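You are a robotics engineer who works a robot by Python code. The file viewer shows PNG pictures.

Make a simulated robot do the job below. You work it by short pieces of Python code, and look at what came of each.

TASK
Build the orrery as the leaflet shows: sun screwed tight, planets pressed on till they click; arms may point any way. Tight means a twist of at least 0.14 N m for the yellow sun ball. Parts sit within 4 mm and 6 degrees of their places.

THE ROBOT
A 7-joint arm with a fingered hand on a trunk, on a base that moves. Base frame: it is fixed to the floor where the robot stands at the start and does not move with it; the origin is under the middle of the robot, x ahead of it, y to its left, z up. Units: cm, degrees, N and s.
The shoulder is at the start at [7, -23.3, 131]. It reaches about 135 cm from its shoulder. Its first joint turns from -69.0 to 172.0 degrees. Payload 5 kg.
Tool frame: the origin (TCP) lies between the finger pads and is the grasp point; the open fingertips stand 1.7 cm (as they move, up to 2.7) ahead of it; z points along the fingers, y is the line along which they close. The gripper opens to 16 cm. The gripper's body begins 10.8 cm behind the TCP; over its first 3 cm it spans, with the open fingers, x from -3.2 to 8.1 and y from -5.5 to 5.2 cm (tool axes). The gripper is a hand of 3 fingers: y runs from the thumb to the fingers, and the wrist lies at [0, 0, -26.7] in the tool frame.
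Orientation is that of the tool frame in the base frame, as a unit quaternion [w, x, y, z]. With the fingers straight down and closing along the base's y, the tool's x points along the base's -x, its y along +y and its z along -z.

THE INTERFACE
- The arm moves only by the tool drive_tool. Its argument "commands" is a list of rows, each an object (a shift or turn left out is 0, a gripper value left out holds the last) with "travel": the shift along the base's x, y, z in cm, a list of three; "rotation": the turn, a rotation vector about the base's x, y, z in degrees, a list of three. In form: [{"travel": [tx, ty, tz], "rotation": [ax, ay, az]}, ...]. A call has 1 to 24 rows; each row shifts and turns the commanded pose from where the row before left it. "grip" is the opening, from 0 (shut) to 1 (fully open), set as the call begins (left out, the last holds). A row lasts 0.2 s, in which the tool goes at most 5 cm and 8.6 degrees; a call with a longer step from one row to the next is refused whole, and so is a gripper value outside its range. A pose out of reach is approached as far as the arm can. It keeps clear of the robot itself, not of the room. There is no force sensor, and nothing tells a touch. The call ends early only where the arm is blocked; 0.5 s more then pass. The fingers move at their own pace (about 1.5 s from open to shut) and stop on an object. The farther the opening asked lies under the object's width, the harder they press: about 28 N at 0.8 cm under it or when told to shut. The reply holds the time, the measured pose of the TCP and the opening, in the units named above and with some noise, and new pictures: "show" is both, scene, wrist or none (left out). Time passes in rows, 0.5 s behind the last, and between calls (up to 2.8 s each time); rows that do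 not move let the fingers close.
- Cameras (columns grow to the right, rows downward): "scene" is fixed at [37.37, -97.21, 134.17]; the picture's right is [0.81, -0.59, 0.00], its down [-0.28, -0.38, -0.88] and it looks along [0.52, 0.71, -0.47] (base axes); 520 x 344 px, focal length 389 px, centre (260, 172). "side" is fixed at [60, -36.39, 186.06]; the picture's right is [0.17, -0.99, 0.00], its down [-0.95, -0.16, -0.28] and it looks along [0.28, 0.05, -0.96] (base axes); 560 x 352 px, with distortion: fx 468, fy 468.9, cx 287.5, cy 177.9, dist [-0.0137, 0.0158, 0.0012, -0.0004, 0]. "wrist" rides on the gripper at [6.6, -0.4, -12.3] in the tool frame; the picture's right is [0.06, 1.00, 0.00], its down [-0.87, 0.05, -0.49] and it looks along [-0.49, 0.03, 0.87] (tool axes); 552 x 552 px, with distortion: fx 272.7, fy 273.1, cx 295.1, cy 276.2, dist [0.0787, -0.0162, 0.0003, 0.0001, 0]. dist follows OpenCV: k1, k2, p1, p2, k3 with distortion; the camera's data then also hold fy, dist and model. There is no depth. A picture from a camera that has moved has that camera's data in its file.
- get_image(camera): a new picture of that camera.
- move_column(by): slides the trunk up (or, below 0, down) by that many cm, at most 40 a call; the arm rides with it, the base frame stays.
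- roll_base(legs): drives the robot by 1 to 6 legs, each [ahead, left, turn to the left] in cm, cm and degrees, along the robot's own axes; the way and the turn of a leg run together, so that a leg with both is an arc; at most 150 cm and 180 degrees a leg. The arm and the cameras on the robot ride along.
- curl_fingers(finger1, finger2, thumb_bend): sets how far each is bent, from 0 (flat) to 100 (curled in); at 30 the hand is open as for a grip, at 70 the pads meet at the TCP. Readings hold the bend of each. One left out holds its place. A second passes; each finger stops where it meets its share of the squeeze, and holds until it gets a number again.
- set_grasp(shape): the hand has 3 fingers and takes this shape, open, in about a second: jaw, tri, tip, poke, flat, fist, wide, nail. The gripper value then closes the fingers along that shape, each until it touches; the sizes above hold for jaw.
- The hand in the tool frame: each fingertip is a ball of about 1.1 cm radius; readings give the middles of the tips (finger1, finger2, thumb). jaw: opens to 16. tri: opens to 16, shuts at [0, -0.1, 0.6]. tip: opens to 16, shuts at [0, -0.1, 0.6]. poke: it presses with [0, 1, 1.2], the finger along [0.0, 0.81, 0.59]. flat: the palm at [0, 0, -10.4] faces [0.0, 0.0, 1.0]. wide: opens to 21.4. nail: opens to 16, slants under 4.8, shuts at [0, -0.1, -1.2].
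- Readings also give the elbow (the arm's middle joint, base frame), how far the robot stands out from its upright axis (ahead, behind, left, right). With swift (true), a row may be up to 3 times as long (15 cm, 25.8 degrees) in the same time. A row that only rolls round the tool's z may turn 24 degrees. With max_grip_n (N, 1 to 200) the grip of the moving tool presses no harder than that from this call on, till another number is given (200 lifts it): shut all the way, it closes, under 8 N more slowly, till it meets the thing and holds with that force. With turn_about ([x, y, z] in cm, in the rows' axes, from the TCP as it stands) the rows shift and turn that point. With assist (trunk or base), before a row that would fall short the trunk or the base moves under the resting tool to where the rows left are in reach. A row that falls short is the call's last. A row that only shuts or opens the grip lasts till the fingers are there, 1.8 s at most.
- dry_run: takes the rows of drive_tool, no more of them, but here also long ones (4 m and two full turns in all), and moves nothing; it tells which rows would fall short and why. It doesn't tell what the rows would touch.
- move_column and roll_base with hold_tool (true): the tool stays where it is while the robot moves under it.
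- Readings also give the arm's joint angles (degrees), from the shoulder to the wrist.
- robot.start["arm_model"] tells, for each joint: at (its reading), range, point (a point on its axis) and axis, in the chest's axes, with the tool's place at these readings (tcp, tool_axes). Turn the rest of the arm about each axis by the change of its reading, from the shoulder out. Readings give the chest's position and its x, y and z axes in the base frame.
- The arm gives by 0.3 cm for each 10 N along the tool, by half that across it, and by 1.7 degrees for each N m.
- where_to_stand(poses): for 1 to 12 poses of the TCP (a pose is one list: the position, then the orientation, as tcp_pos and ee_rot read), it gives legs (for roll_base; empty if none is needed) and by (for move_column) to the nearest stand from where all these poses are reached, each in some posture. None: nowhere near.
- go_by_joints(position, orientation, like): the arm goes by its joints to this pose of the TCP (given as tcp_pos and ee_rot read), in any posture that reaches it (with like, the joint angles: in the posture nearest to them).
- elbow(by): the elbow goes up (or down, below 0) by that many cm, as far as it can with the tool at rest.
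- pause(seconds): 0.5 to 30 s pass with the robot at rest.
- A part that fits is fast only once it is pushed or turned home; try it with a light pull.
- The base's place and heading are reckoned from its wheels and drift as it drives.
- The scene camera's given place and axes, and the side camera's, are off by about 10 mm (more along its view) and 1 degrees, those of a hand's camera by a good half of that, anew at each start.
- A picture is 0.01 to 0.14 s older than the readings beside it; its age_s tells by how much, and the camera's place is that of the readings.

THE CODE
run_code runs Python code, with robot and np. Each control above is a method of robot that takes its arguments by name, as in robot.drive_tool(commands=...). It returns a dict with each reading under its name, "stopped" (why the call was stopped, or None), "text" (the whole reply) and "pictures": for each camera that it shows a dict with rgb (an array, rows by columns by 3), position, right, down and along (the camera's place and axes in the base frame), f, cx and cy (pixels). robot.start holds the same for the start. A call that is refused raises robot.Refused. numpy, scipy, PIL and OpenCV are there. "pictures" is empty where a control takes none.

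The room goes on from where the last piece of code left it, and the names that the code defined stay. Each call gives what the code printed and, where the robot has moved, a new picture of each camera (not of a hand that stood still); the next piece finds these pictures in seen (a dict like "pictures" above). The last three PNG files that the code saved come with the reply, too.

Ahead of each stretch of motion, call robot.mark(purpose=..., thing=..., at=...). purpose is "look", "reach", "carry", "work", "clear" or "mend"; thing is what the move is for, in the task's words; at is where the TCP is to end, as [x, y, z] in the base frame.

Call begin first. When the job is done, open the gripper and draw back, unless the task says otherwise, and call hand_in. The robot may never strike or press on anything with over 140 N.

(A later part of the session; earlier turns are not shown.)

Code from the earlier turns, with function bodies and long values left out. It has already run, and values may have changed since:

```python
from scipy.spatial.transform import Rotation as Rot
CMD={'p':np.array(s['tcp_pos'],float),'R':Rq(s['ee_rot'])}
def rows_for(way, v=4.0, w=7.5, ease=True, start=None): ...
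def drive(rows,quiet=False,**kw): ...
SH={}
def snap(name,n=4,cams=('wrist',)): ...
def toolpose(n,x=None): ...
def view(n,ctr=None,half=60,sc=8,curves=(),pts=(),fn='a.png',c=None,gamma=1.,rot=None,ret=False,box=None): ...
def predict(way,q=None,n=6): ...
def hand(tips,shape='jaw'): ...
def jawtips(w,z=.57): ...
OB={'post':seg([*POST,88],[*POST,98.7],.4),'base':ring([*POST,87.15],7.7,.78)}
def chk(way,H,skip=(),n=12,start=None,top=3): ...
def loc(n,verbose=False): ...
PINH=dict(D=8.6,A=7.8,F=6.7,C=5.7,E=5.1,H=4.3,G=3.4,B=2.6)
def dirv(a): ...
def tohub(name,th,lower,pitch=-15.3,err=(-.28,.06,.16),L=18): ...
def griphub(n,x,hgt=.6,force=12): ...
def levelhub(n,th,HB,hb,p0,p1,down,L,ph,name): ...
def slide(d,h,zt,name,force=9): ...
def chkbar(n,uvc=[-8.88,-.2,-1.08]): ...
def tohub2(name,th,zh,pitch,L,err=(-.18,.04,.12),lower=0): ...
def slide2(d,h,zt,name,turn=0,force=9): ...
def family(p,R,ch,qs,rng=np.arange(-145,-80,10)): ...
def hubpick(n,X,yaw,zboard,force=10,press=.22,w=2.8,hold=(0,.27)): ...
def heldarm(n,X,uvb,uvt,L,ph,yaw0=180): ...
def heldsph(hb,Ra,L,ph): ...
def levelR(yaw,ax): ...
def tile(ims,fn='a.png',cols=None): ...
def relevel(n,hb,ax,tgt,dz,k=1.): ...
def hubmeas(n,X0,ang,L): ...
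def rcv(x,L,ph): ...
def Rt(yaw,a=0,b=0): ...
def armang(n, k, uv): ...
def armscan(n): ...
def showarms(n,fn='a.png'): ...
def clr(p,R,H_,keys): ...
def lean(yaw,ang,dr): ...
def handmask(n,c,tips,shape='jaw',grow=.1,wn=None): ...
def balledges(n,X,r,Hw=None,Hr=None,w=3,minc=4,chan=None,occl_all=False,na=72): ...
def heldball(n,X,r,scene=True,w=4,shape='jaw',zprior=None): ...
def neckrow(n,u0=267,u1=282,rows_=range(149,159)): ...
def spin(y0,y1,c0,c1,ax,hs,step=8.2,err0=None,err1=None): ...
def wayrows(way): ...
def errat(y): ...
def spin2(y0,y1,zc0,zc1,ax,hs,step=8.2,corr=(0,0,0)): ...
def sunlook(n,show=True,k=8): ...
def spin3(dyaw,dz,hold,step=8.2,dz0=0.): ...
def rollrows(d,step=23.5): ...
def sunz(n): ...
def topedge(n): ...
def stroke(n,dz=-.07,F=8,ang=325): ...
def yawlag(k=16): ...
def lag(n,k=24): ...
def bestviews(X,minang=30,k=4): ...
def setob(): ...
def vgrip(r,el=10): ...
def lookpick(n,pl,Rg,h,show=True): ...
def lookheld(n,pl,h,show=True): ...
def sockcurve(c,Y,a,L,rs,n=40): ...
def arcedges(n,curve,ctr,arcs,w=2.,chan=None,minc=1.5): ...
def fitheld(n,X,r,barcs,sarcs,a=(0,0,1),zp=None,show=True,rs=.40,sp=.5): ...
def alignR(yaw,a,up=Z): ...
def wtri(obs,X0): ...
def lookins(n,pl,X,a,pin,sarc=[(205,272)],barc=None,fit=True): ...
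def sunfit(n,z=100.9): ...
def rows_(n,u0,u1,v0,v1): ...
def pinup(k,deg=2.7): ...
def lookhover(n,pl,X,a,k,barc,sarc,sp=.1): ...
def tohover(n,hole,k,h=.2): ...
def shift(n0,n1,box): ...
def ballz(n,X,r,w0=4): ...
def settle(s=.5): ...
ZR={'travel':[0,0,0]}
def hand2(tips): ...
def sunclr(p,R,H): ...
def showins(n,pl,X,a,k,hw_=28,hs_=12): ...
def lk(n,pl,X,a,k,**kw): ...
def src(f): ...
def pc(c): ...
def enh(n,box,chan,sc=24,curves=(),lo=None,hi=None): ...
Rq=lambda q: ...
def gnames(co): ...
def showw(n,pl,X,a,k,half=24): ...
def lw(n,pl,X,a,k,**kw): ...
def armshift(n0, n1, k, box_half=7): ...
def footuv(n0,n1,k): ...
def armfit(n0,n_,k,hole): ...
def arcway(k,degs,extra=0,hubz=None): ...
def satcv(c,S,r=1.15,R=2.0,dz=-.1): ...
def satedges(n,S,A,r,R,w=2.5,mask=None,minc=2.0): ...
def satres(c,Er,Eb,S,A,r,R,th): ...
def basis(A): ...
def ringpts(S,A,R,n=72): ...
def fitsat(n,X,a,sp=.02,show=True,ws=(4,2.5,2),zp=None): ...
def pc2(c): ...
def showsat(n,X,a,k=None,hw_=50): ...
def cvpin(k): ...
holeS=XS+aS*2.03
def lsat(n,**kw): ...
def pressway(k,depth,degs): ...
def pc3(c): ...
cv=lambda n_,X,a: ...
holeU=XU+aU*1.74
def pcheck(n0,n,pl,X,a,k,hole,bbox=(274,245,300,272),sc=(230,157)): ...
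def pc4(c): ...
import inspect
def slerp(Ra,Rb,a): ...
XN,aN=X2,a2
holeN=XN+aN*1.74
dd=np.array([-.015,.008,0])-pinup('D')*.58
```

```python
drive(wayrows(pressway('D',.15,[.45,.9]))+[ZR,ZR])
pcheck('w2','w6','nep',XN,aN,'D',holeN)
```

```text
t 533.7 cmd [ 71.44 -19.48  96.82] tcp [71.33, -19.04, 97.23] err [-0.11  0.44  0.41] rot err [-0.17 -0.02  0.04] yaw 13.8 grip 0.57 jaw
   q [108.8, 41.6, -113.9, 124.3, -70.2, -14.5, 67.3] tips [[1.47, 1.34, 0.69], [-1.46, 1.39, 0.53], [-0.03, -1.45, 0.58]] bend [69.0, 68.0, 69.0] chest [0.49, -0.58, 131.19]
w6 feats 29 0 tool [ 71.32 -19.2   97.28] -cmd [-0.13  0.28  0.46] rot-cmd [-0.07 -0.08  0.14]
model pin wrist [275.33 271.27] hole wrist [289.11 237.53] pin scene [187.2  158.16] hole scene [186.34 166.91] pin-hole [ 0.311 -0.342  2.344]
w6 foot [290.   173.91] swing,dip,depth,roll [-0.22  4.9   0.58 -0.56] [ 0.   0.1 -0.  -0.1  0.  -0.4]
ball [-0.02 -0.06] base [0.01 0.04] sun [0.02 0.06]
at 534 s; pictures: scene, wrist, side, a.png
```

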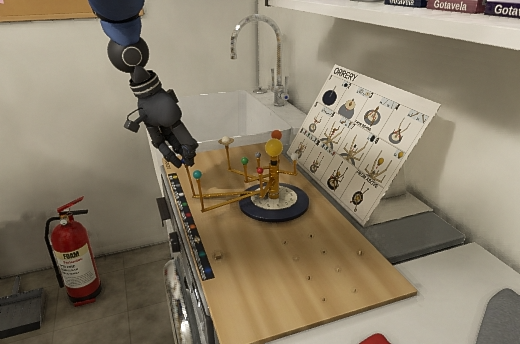

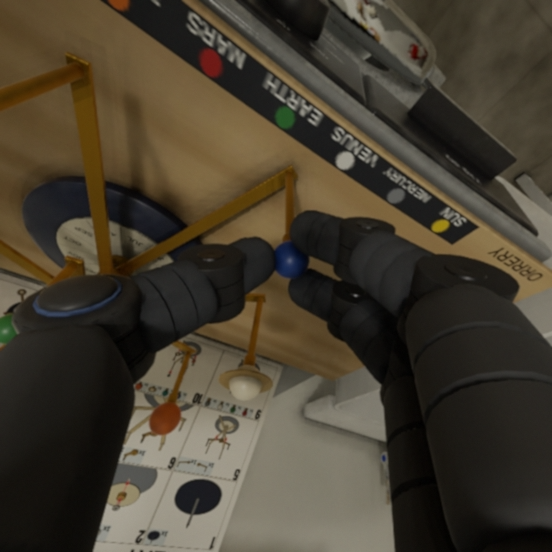

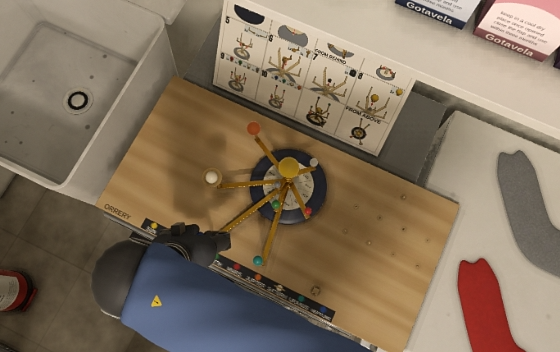

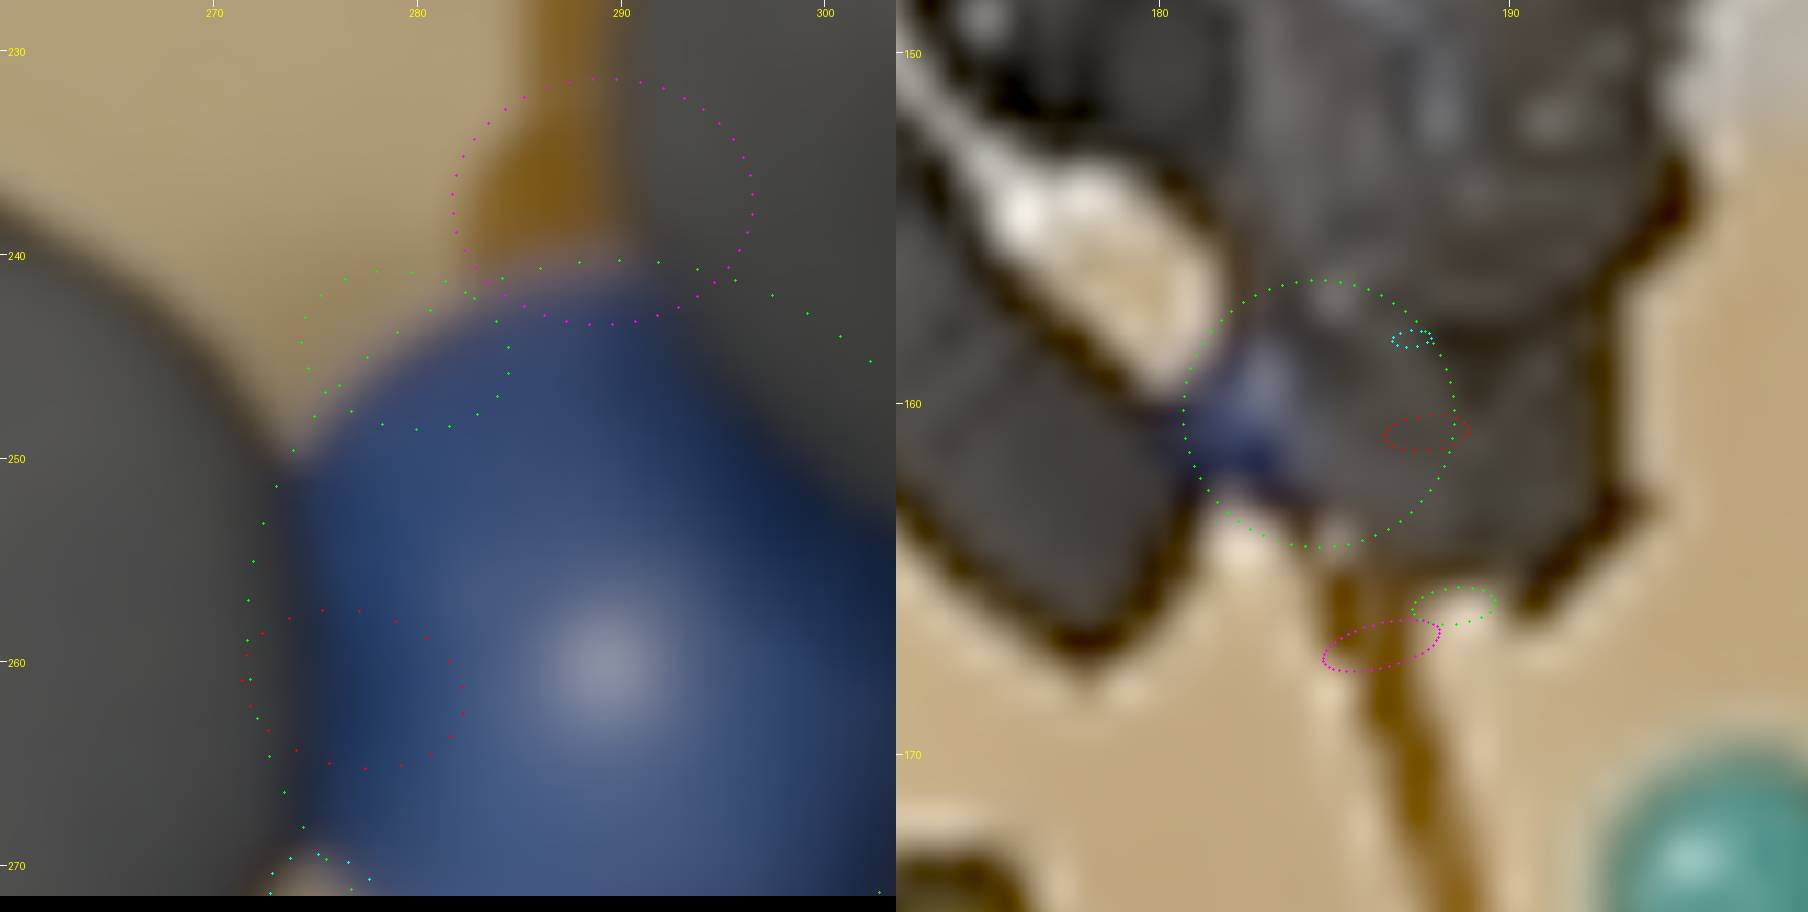

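```python
robot.mark(purpose='work',thing='light pull on Neptune to check the click',at=[float(x) for x in arcway('D',[-11.5],extra=.25)[-1][0]])
drive(wayrows(arcway('D',[-2,-5,-8,-10.2,-11.5],extra=.25))+[ZR,ZR])
pcheck('w2','w7','nep',XN,aN,'D',holeN)
```

```text
t 535.2 cmd [ 72.74 -20.73 101.07] tcp [72.54, -20.55, 101.18] err [-0.2   0.18  0.11] rot err [-0.27 -0.12 -0.11] yaw 10.9 grip 0.51 jaw
   q [110.9, 46.8, -111.0, 118.8, -67.7, 0.9, 59.7] tips [[1.49, 1.35, 0.68], [-1.46, 1.39, 0.53], [-0.02, -1.55, 0.52]] bend [68.0, 68.0, 69.0] chest [0.64, -0.5, 131.07]
w7 feats 37 0 tool [ 72.59 -20.52 101.31] -cmd [-0.14  0.21  0.24] rot-cmd [-0.08 -0.17  0.08]
model pin wrist [300.61 214.1 ] hole wrist [289.11 237.53] pin scene [187.21 158.15] hole scene [190.03 151.78] pin-hole [-0.6    0.627 -1.704]
w7 foot [289.5  173.25] swing,dip,depth,roll [-0.13 -6.13  0.44 -0.49] [-0.2  0.2  0.  -0.3  0.1 -0.3]
ball [ 0.11 -0.49] base [ 0.   -0.02] sun [0.02 0.02]
at 535 s; pictures: scene, wrist, side, a.png
```

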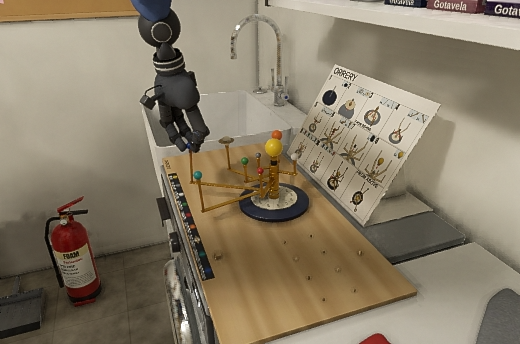

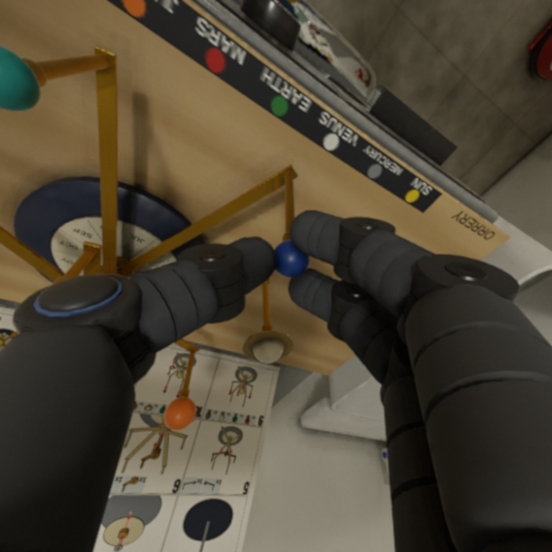

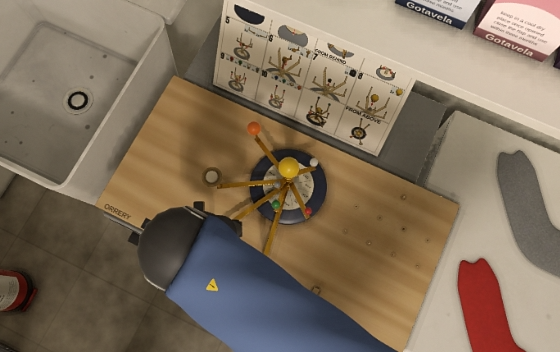

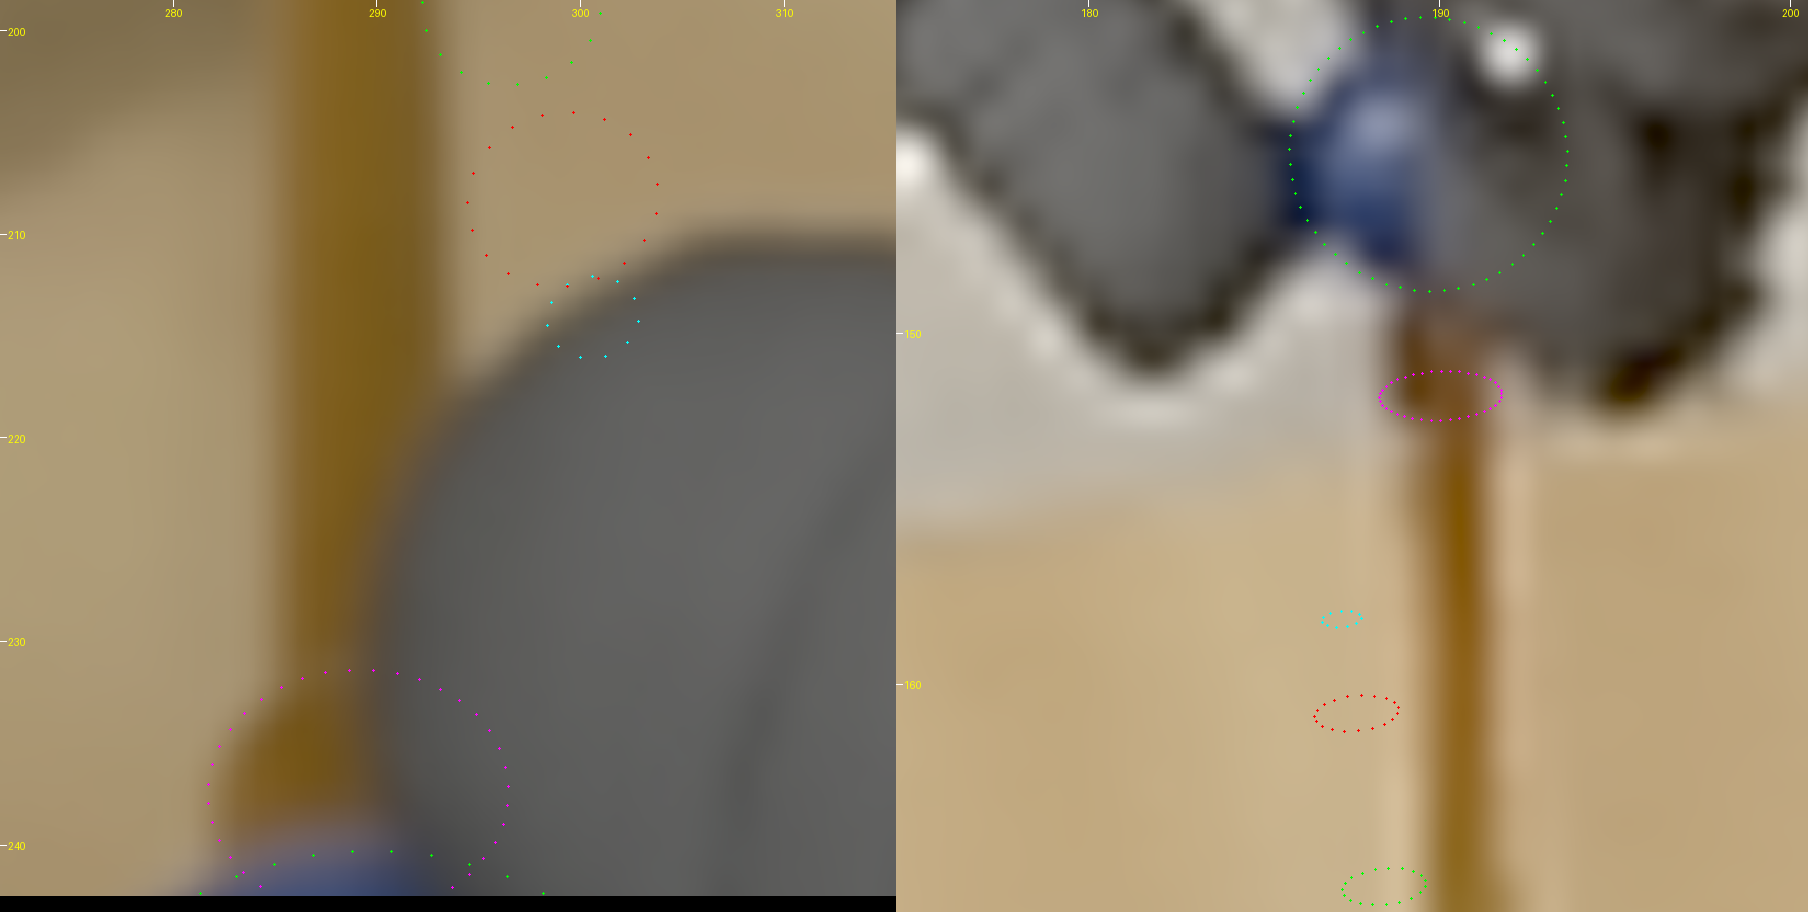

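```python
print(list(SH.keys())[-70:])
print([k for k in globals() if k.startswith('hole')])
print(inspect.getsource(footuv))
tile([view(n,(288,205),half=48,sc=6,gamma=.6,ret=True) for n in ['w3','w4','w5','w6','w7']],cols=3)
```

```text
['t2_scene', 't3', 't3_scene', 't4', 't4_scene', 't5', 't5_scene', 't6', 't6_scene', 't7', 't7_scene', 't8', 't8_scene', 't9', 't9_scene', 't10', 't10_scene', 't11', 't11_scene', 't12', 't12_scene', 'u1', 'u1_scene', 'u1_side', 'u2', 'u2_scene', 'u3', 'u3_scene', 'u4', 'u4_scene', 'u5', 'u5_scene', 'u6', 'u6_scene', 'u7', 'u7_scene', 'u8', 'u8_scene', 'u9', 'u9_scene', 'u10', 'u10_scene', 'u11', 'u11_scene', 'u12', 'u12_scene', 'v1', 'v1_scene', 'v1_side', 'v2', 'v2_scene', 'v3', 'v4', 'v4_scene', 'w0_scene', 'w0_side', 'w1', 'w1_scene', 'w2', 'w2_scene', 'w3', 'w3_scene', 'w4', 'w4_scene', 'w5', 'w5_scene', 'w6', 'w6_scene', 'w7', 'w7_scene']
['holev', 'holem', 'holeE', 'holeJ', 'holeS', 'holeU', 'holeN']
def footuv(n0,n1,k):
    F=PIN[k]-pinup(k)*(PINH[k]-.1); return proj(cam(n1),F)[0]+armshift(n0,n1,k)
at 535 s; pictures: a.png
```

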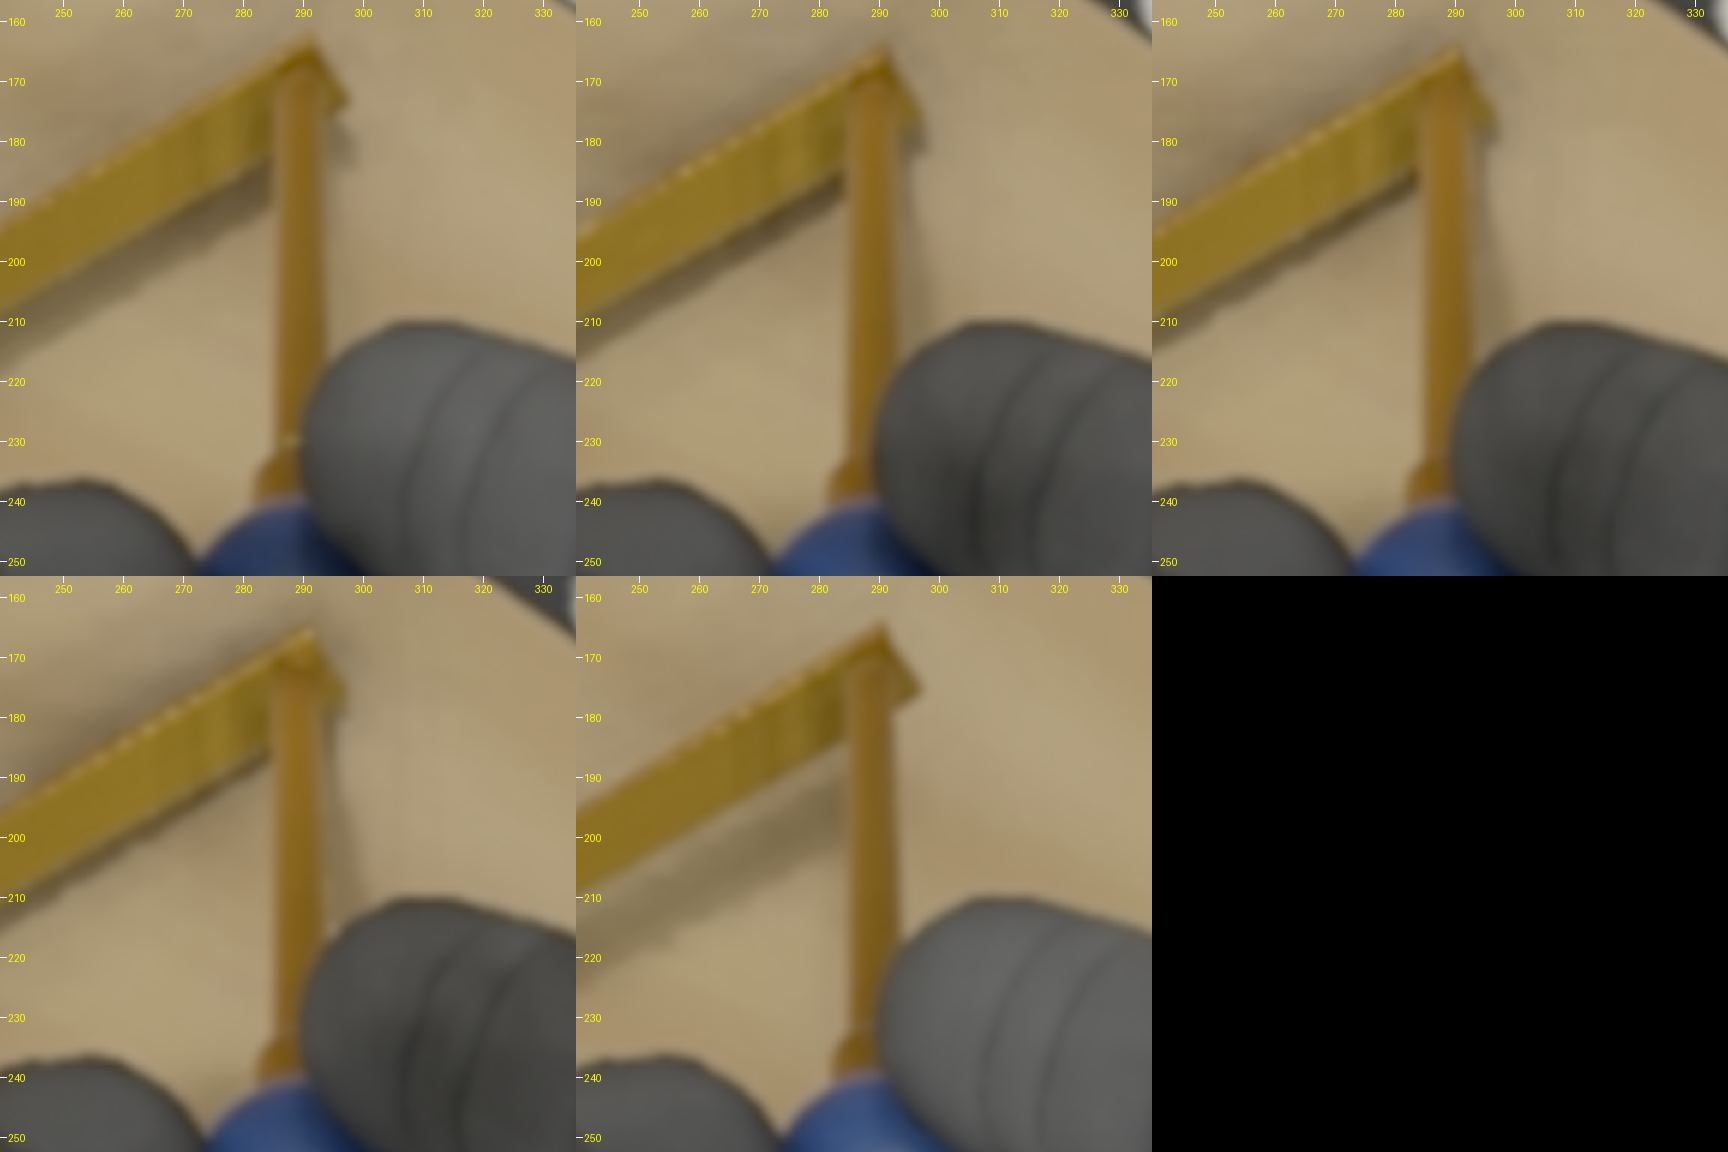

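```python
for n in ['u7','u8','u9','u10','u11','u12']:
    try: print(n, SH[n]['cmd']['p'].round(2), (toolpose(n)[0]-SH[n]['cmd']['p']).round(2), end=' '); armfit('u7',n,'A',holeU)
    except Exception as e: print(n,e)
for n in ['t7','t8','t9','t10','t11','t12']:
    try: print(n, SH[n]['cmd']['p'].round(2), (toolpose(n)[0]-SH[n]['cmd']['p']).round(2), end=' '); armfit('t7',n,'F',holeS)
    except Exception as e: print(n,e)
def enh(n,box,sc):
    im=view(n,box=box,sc=sc,gamma=.7,ret=True); return im
tile([enh(n,(276,218,302,246),18) for n in ['w3','w4','w6','w7','u9','u10','u11','u12']],cols=4)
```

```text
u7 [ 68.53 -31.48  99.95] [-0.05  0.18  0.31] u7 foot [291.49 170.14] swing,dip,depth,roll [ 0.01  0.03 -0.22 -0.16] [ 0.3 -0.   0.   0.1 -0.2 -0.1]
u8 [ 68.54 -31.44  99.45] [-0.05  0.14  0.28] u8 foot [289.81 173.13] swing,dip,depth,roll [0.35 0.03 0.31 0.69] [ 0.6 -0.2  0.   0.2 -0.3  0.5]
u9 [ 68.13 -31.38  98.04] [-0.08  0.21  0.41] u9 foot [290.02 174.86] swing,dip,depth,roll [0.   3.35 0.52 0.42] [ 0.6 -0.2  0.1  0.2 -0.3  0.3]
u10 [ 68.04 -31.37  97.62] [-0.08  0.25  0.43] u10 foot [289.71 175.35] swing,dip,depth,roll [-0.19  4.37  0.58  0.32] [ 0.3 -0.1  0.   0.1 -0.1  0.2]
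u11 [ 67.97 -31.36  97.29] [-0.11  0.3   0.47] u11 foot [290.49 176.67] swing,dip,depth,roll [-0.43  5.23  0.59 -0.2 ] [ 0.8 -0.1  0.1  0.1 -0.4 -0.1]
u12 [ 69.71 -31.61 101.43] [-0.03  0.25  0.3 ] u12 foot [289.96 175.35] swing,dip,depth,roll [-0.04 -6.86  0.45  0.44] [ 1.3 -0.2 -0.1  0.3 -0.6  0.3]
t7 [ 83.26 -19.52  99.51] [0.01 0.24 0.31] t7 foot [282.9  209.23] swing,dip,depth,roll [-0.07  0.24  0.26  0.07] [-0.  -0.  -0.   0.1 -0.   0. ]
t8 [ 83.17 -19.11  98.16] [-0.04  0.21  0.43] t8 foot [284.31 211.15] swing,dip,depth,roll [-0.    3.32  0.69 -0.38] [ 0.   0.1 -0.  -1.   0.2 -0.3]
t9 [ 83.15 -19.05  97.94] [-0.09  0.16  0.45] t9 foot [284.51 211.95] swing,dip,depth,roll [ 0.24  3.52  0.83 -0.45] [ 0.1 -0.   0.   0.  -0.1 -0.3]
t10 [ 83.15 -19.03  97.78] [-0.12  0.2   0.42] t10 foot [283.45 211.73] swing,dip,depth,roll [ 0.33  4.43  0.79 -0.27] [ 0.   0.1 -0.  -0.7  0.2 -0.2]
t11 [ 83.13 -18.96  97.49] [-0.1   0.22  0.51] t11 foot [283.06 212.03] swing,dip,depth,roll [ 0.22  5.25  0.77 -0.4 ] [ 0.1  0.   0.  -0.4  0.1 -0.3]
t12 [ 83.49 -20.45 100.74] [-0.04  0.26  0.31] t12 foot [281.69 209.07] swing,dip,depth,roll [ 0.33 -5.6   0.46  0.58] [-0.1  0.1  0.  -1.   0.3  0.4]
at 535 s; pictures: a.png
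```

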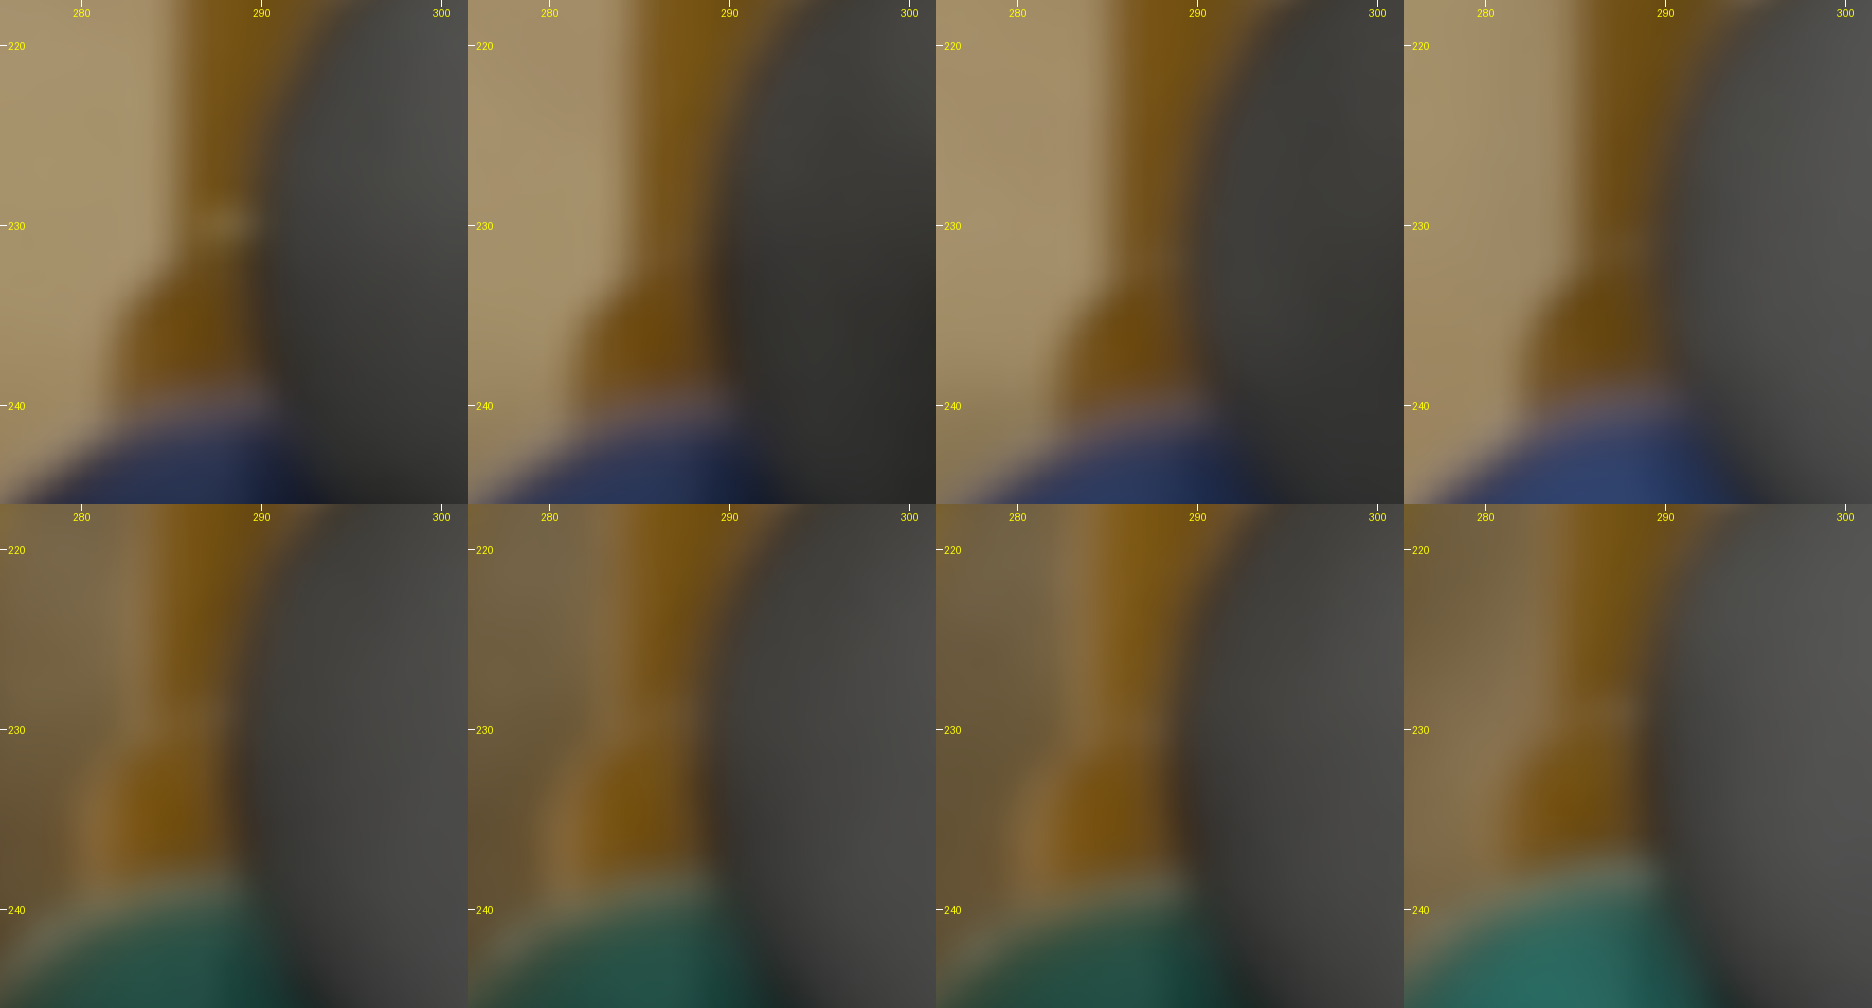

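```python
drive(wayrows(arcway('D',[2.2,4.6,6.3],extra=-.22))+[ZR,ZR])
pcheck('w2','w8','nep',XN,aN,'D',holeN)
names=['e1_scene','t1_scene','u1_scene','v1_scene','w0_scene','w8_scene']
tile([view(n,box=(236,128,304,206),sc=9,gamma=.8,ret=True) for n in names],cols=3,fn='b.png')
```

```text
t 536.3 cmd [ 71.94 -19.96  98.7 ] tcp [71.82, -19.73, 98.96] err [-0.12  0.23  0.26] rot err [-0.08 -0.32  0.13] yaw 12.5 grip 0.5 jaw
   q [109.7, 44.5, -112.3, 122.4, -68.7, -7.9, 63.5] tips [[1.49, 1.35, 0.68], [-1.46, 1.39, 0.53], [-0.07, -1.4, 0.49]] bend [68.0, 68.0, 69.0] chest [0.6, -0.45, 131.07]
w8 feats 31 0 tool [ 71.78 -19.75  99.02] -cmd [-0.16  0.21  0.32] rot-cmd [ 0.14 -0.41  0.23]
model pin wrist [289.29 244.92] hole wrist [289.12 237.54] pin scene [187.21 158.15] hole scene [187.51 160.52] pin-hole [0.004 0.034 0.606]
w8 foot [289.27 173.23] swing,dip,depth,roll [-0.09  0.19  0.54 -0.49] [-0.3  0.3 -0.  -0.4  0.2 -0.3]
ball [ 0.21 -0.1 ] base [0.02 0.01] sun [-0.02  0.03]
at 536 s; pictures: scene, wrist, side, a.png, b.png
```

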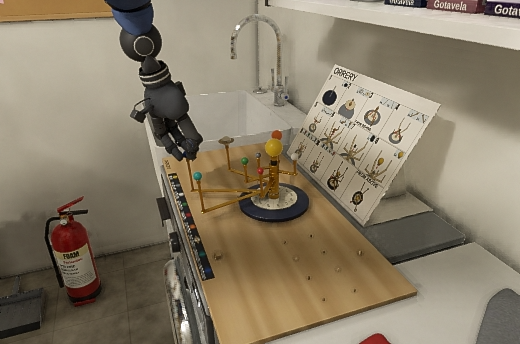

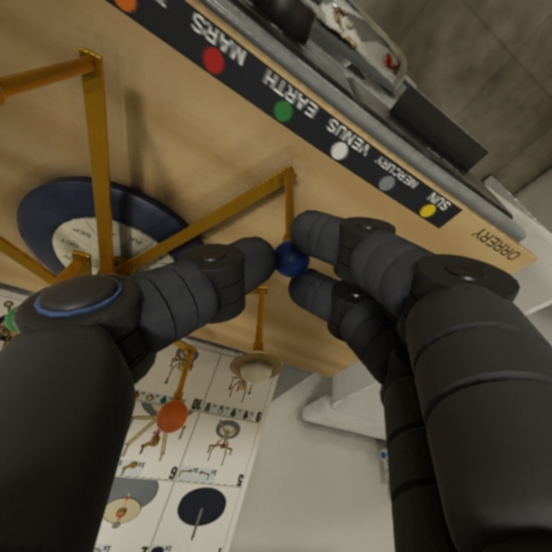

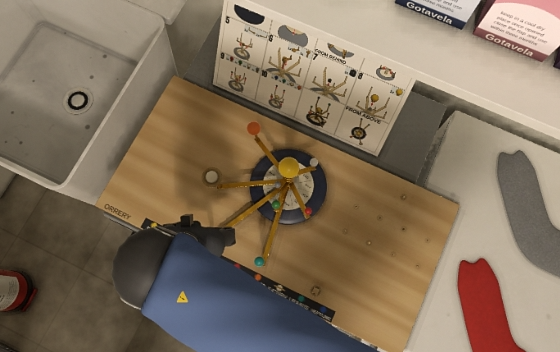

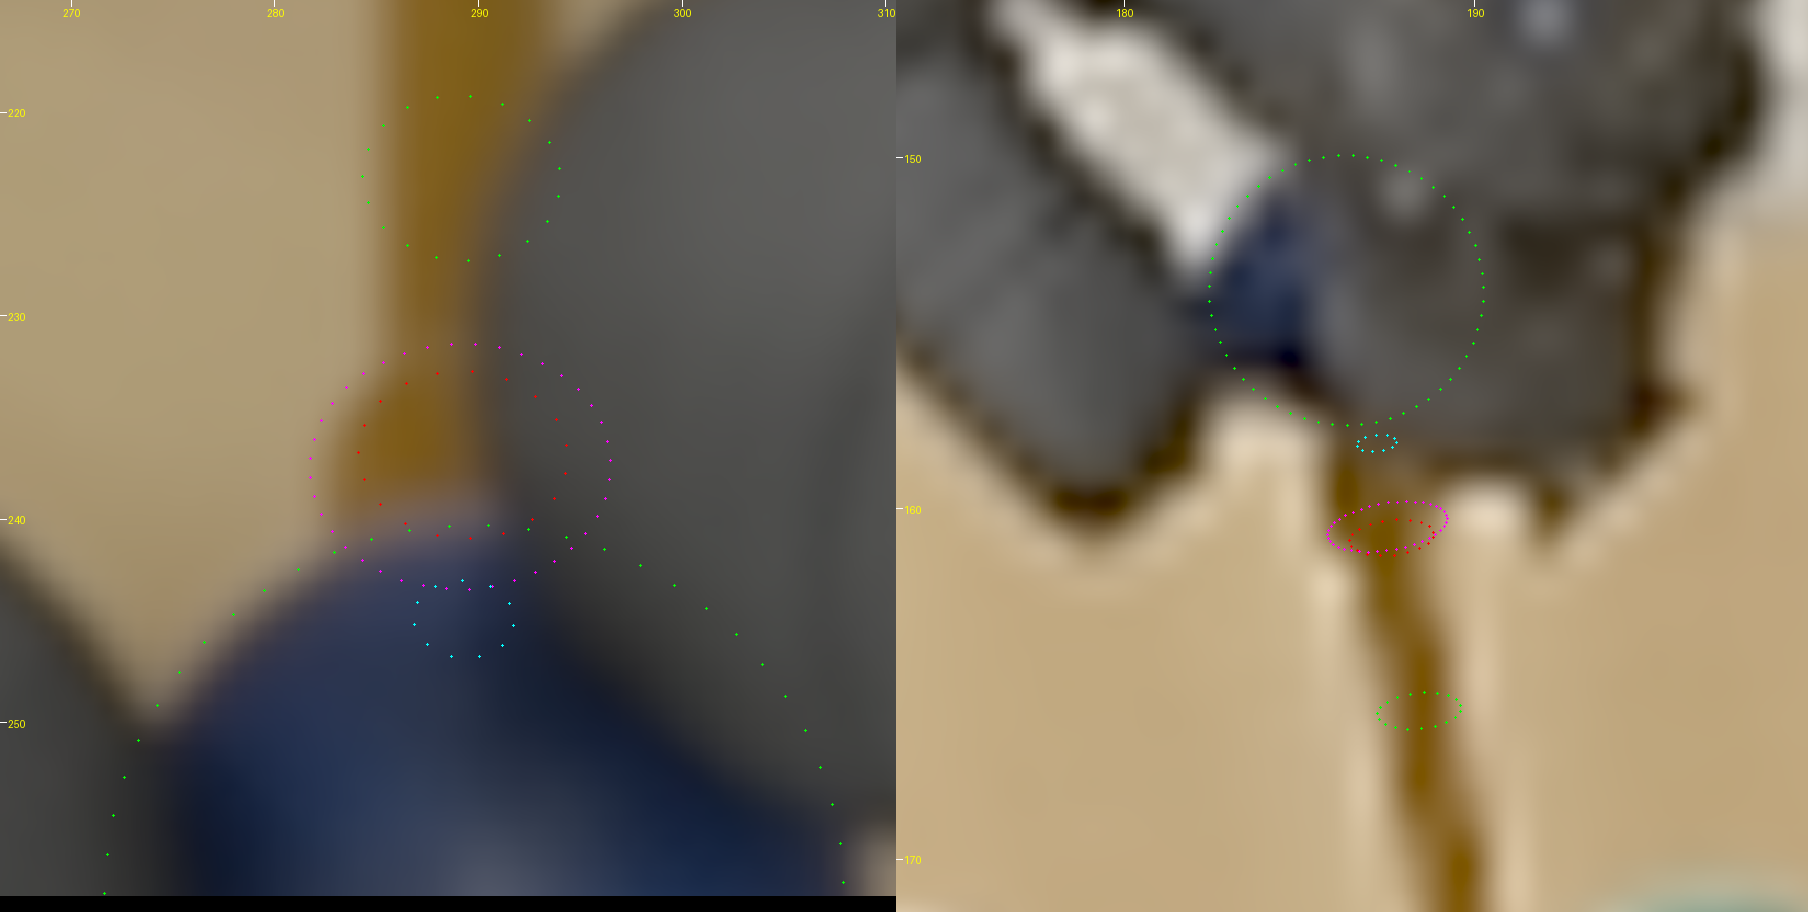

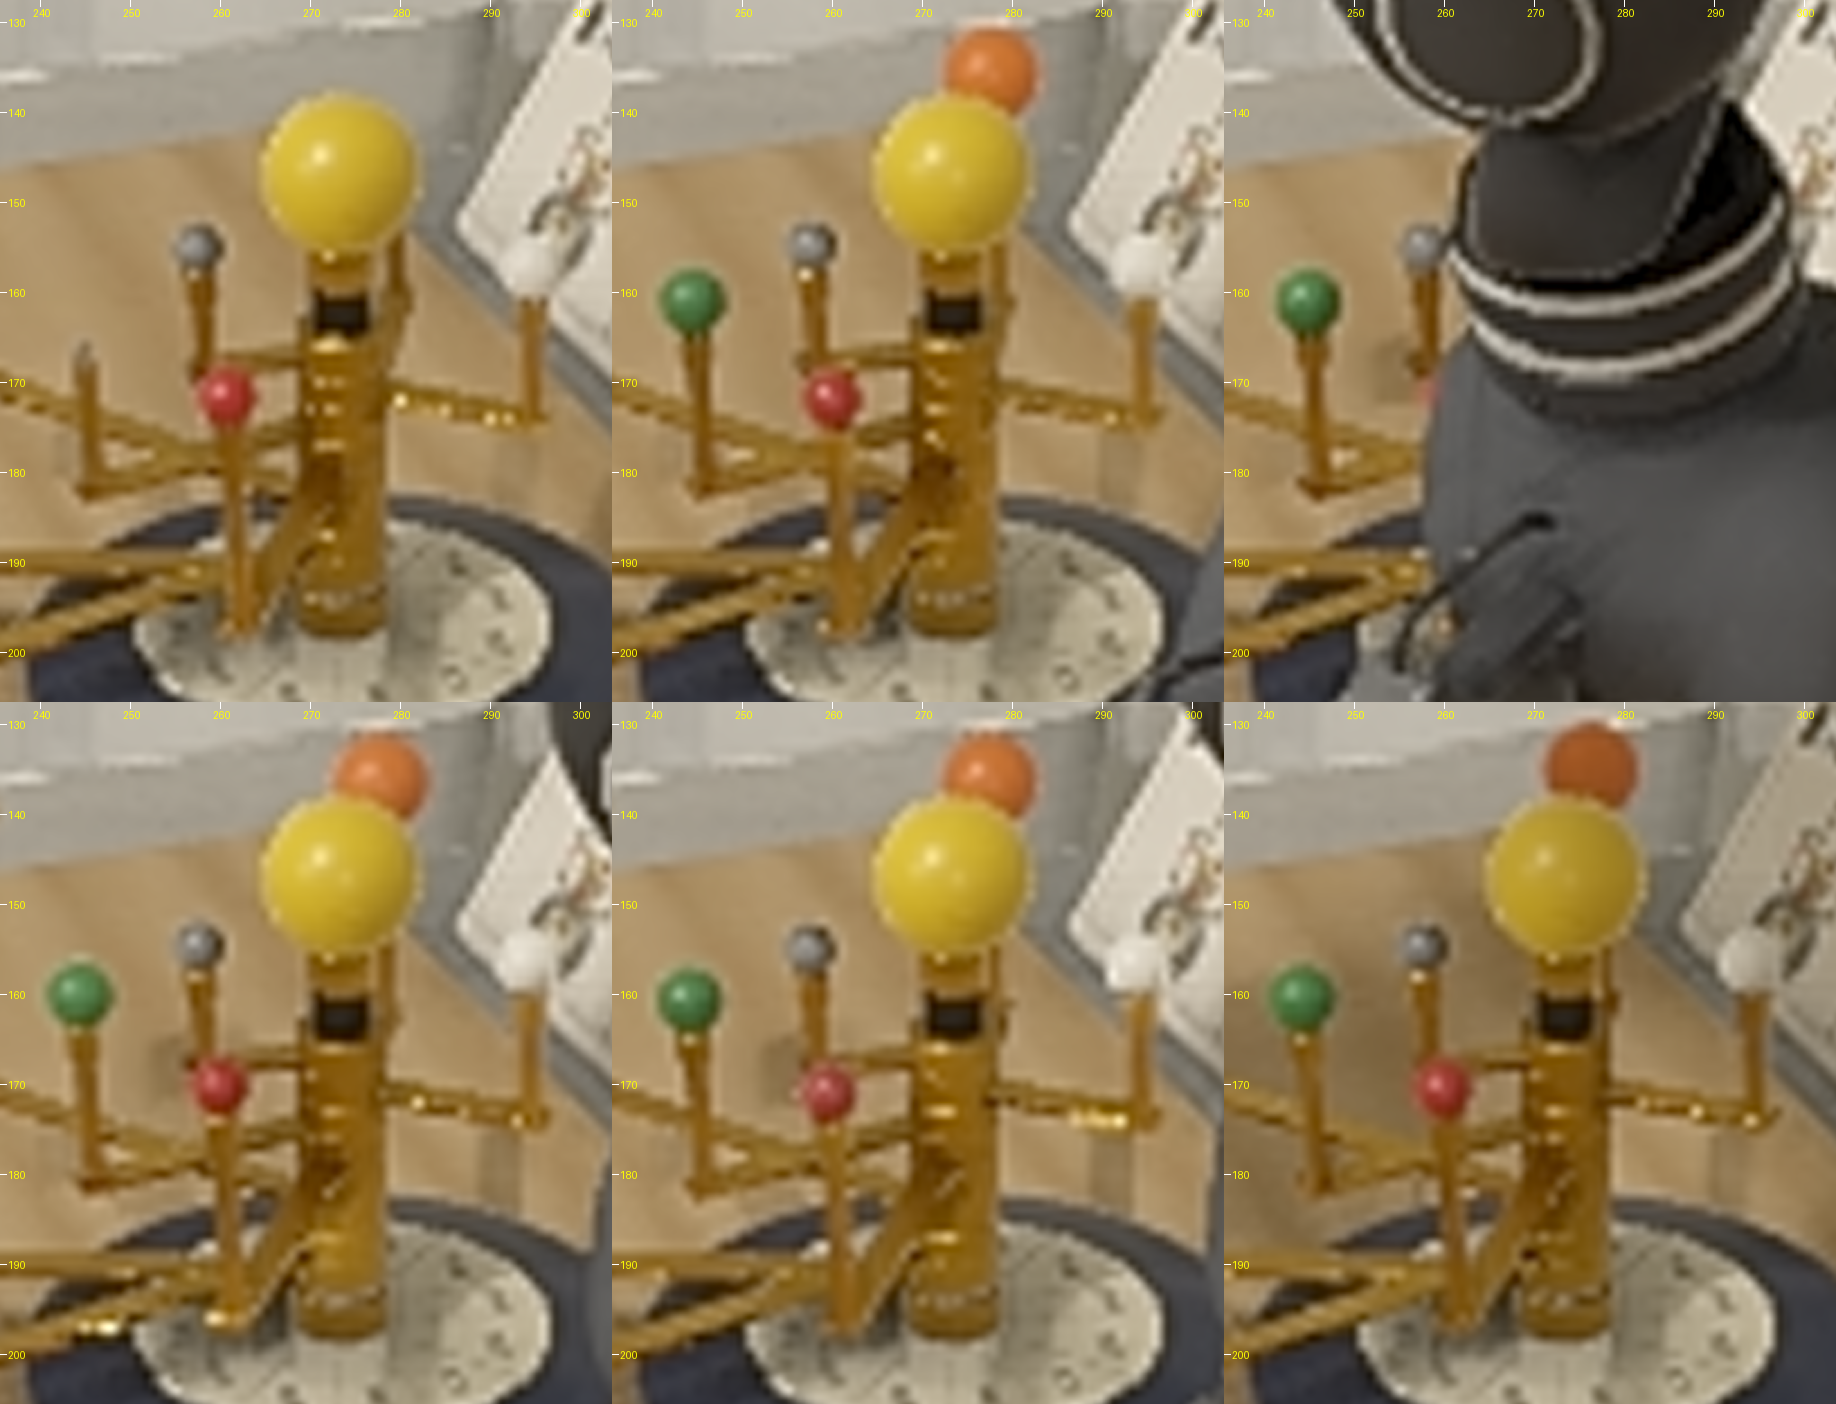

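```python
P0=CMD['p'].copy(); R0=CMD['R']; up=pinup('D')
Rend=Rot.from_euler('y',-12,degrees=True)*Rot.from_euler('z',-10,degrees=True)*R0
pend=np.array([58.,-27.,112.])
way=[(P0+up*6.5,R0),(np.array([66.,-22.,109.5]),slerp(R0,Rend,.4)),(pend,Rend)]
chk(way,hand(jawtips(2.3)),skip=('risD','armD')); predict(way)
robot.mark(purpose='clear',thing='let go of Neptune and draw back from the orrery',at=[float(x) for x in pend])
drive([ZR,ZR]+wayrows([(P0+up*.7,R0),(P0+up*2.2,R0),(P0+up*4.2,R0)]),grip=2.3/16)
drive(rows_for(way,v=4.0)+[ZR,ZR],grip=1.0,max_grip_n=200)
snap('z1',16,('wrist',)); snap('z1',24,('scene','side')); loc('z1')
tile([view('z1_scene',box=(170,120,320,230),sc=12,gamma=.8,ret=True)],fn='a.png')
```

```text
-> [ 71.7 -19.7 105.2] [('ura', 5.67), ('risA', 7.03), ('sat', 7.28)]
 -> [ 66.  -22.  109.5] [('ura', 9.13), ('sat', 10.13), ('risA', 10.59)]
 -> [ 58. -27. 112.] [('ura', 10.64), ('risA', 12.42), ('ear', 16.88)]
[ 71.7 -19.7 105.2] 12 q [ 114.   45. -110.  123.  -72.   -2.   64.] err 0.0 shelf 31.0
[ 66.  -22.  109.5] 8 q [ 119.   50. -109.  133.  -75.   -4.   74.] err 0.0 shelf 32.0
[ 58. -27. 112.] 3 q [ 153.   43. -147.  144.  -51.   -7.   83.] err 2.36 shelf 39.0
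t 538.6 cmd [ 71.79 -19.82 102.9 ] tcp [71.61, -19.48, 103.04] err [-0.18  0.34  0.14] rot err [ 0.03 -0.31  0.15] yaw 12.5 grip 2.23 jaw
   q [112.9, 44.6, -110.9, 122.7, -70.7, -4.3, 64.3] tips [[1.47, 2.2, 0.69], [-1.53, 2.19, 0.72], [-0.02, -2.3, 0.54]] bend [64.0, 64.0, 65.0] chest [0.6, -0.45, 131.09]
t 541.5 cmd [ 58. -27. 112.] tcp [59.78, -25.51, 111.44] err [ 1.78  1.49 -0.56] rot err [-0.32  1.72  1.4 ] yaw 4.0 grip 15.98 jaw
   q [134.1, 51.9, -120.5, 144.1, -71.0, -7.0, 84.4] tips [[1.53, 9.09, 0.61], [-1.54, 9.01, 0.54], [0.04, -9.12, 0.51]] bend [30.0, 30.0, 30.0] chest [0.47, -0.61, 130.99]
z1 feats 142 0 tool [ 59.82 -25.51 111.65] -cmd [ 1.82  1.49 -0.35] rot-cmd [-0.34  1.6   1.55]
at 542 s; pictures: scene, wrist, side, a.png
```

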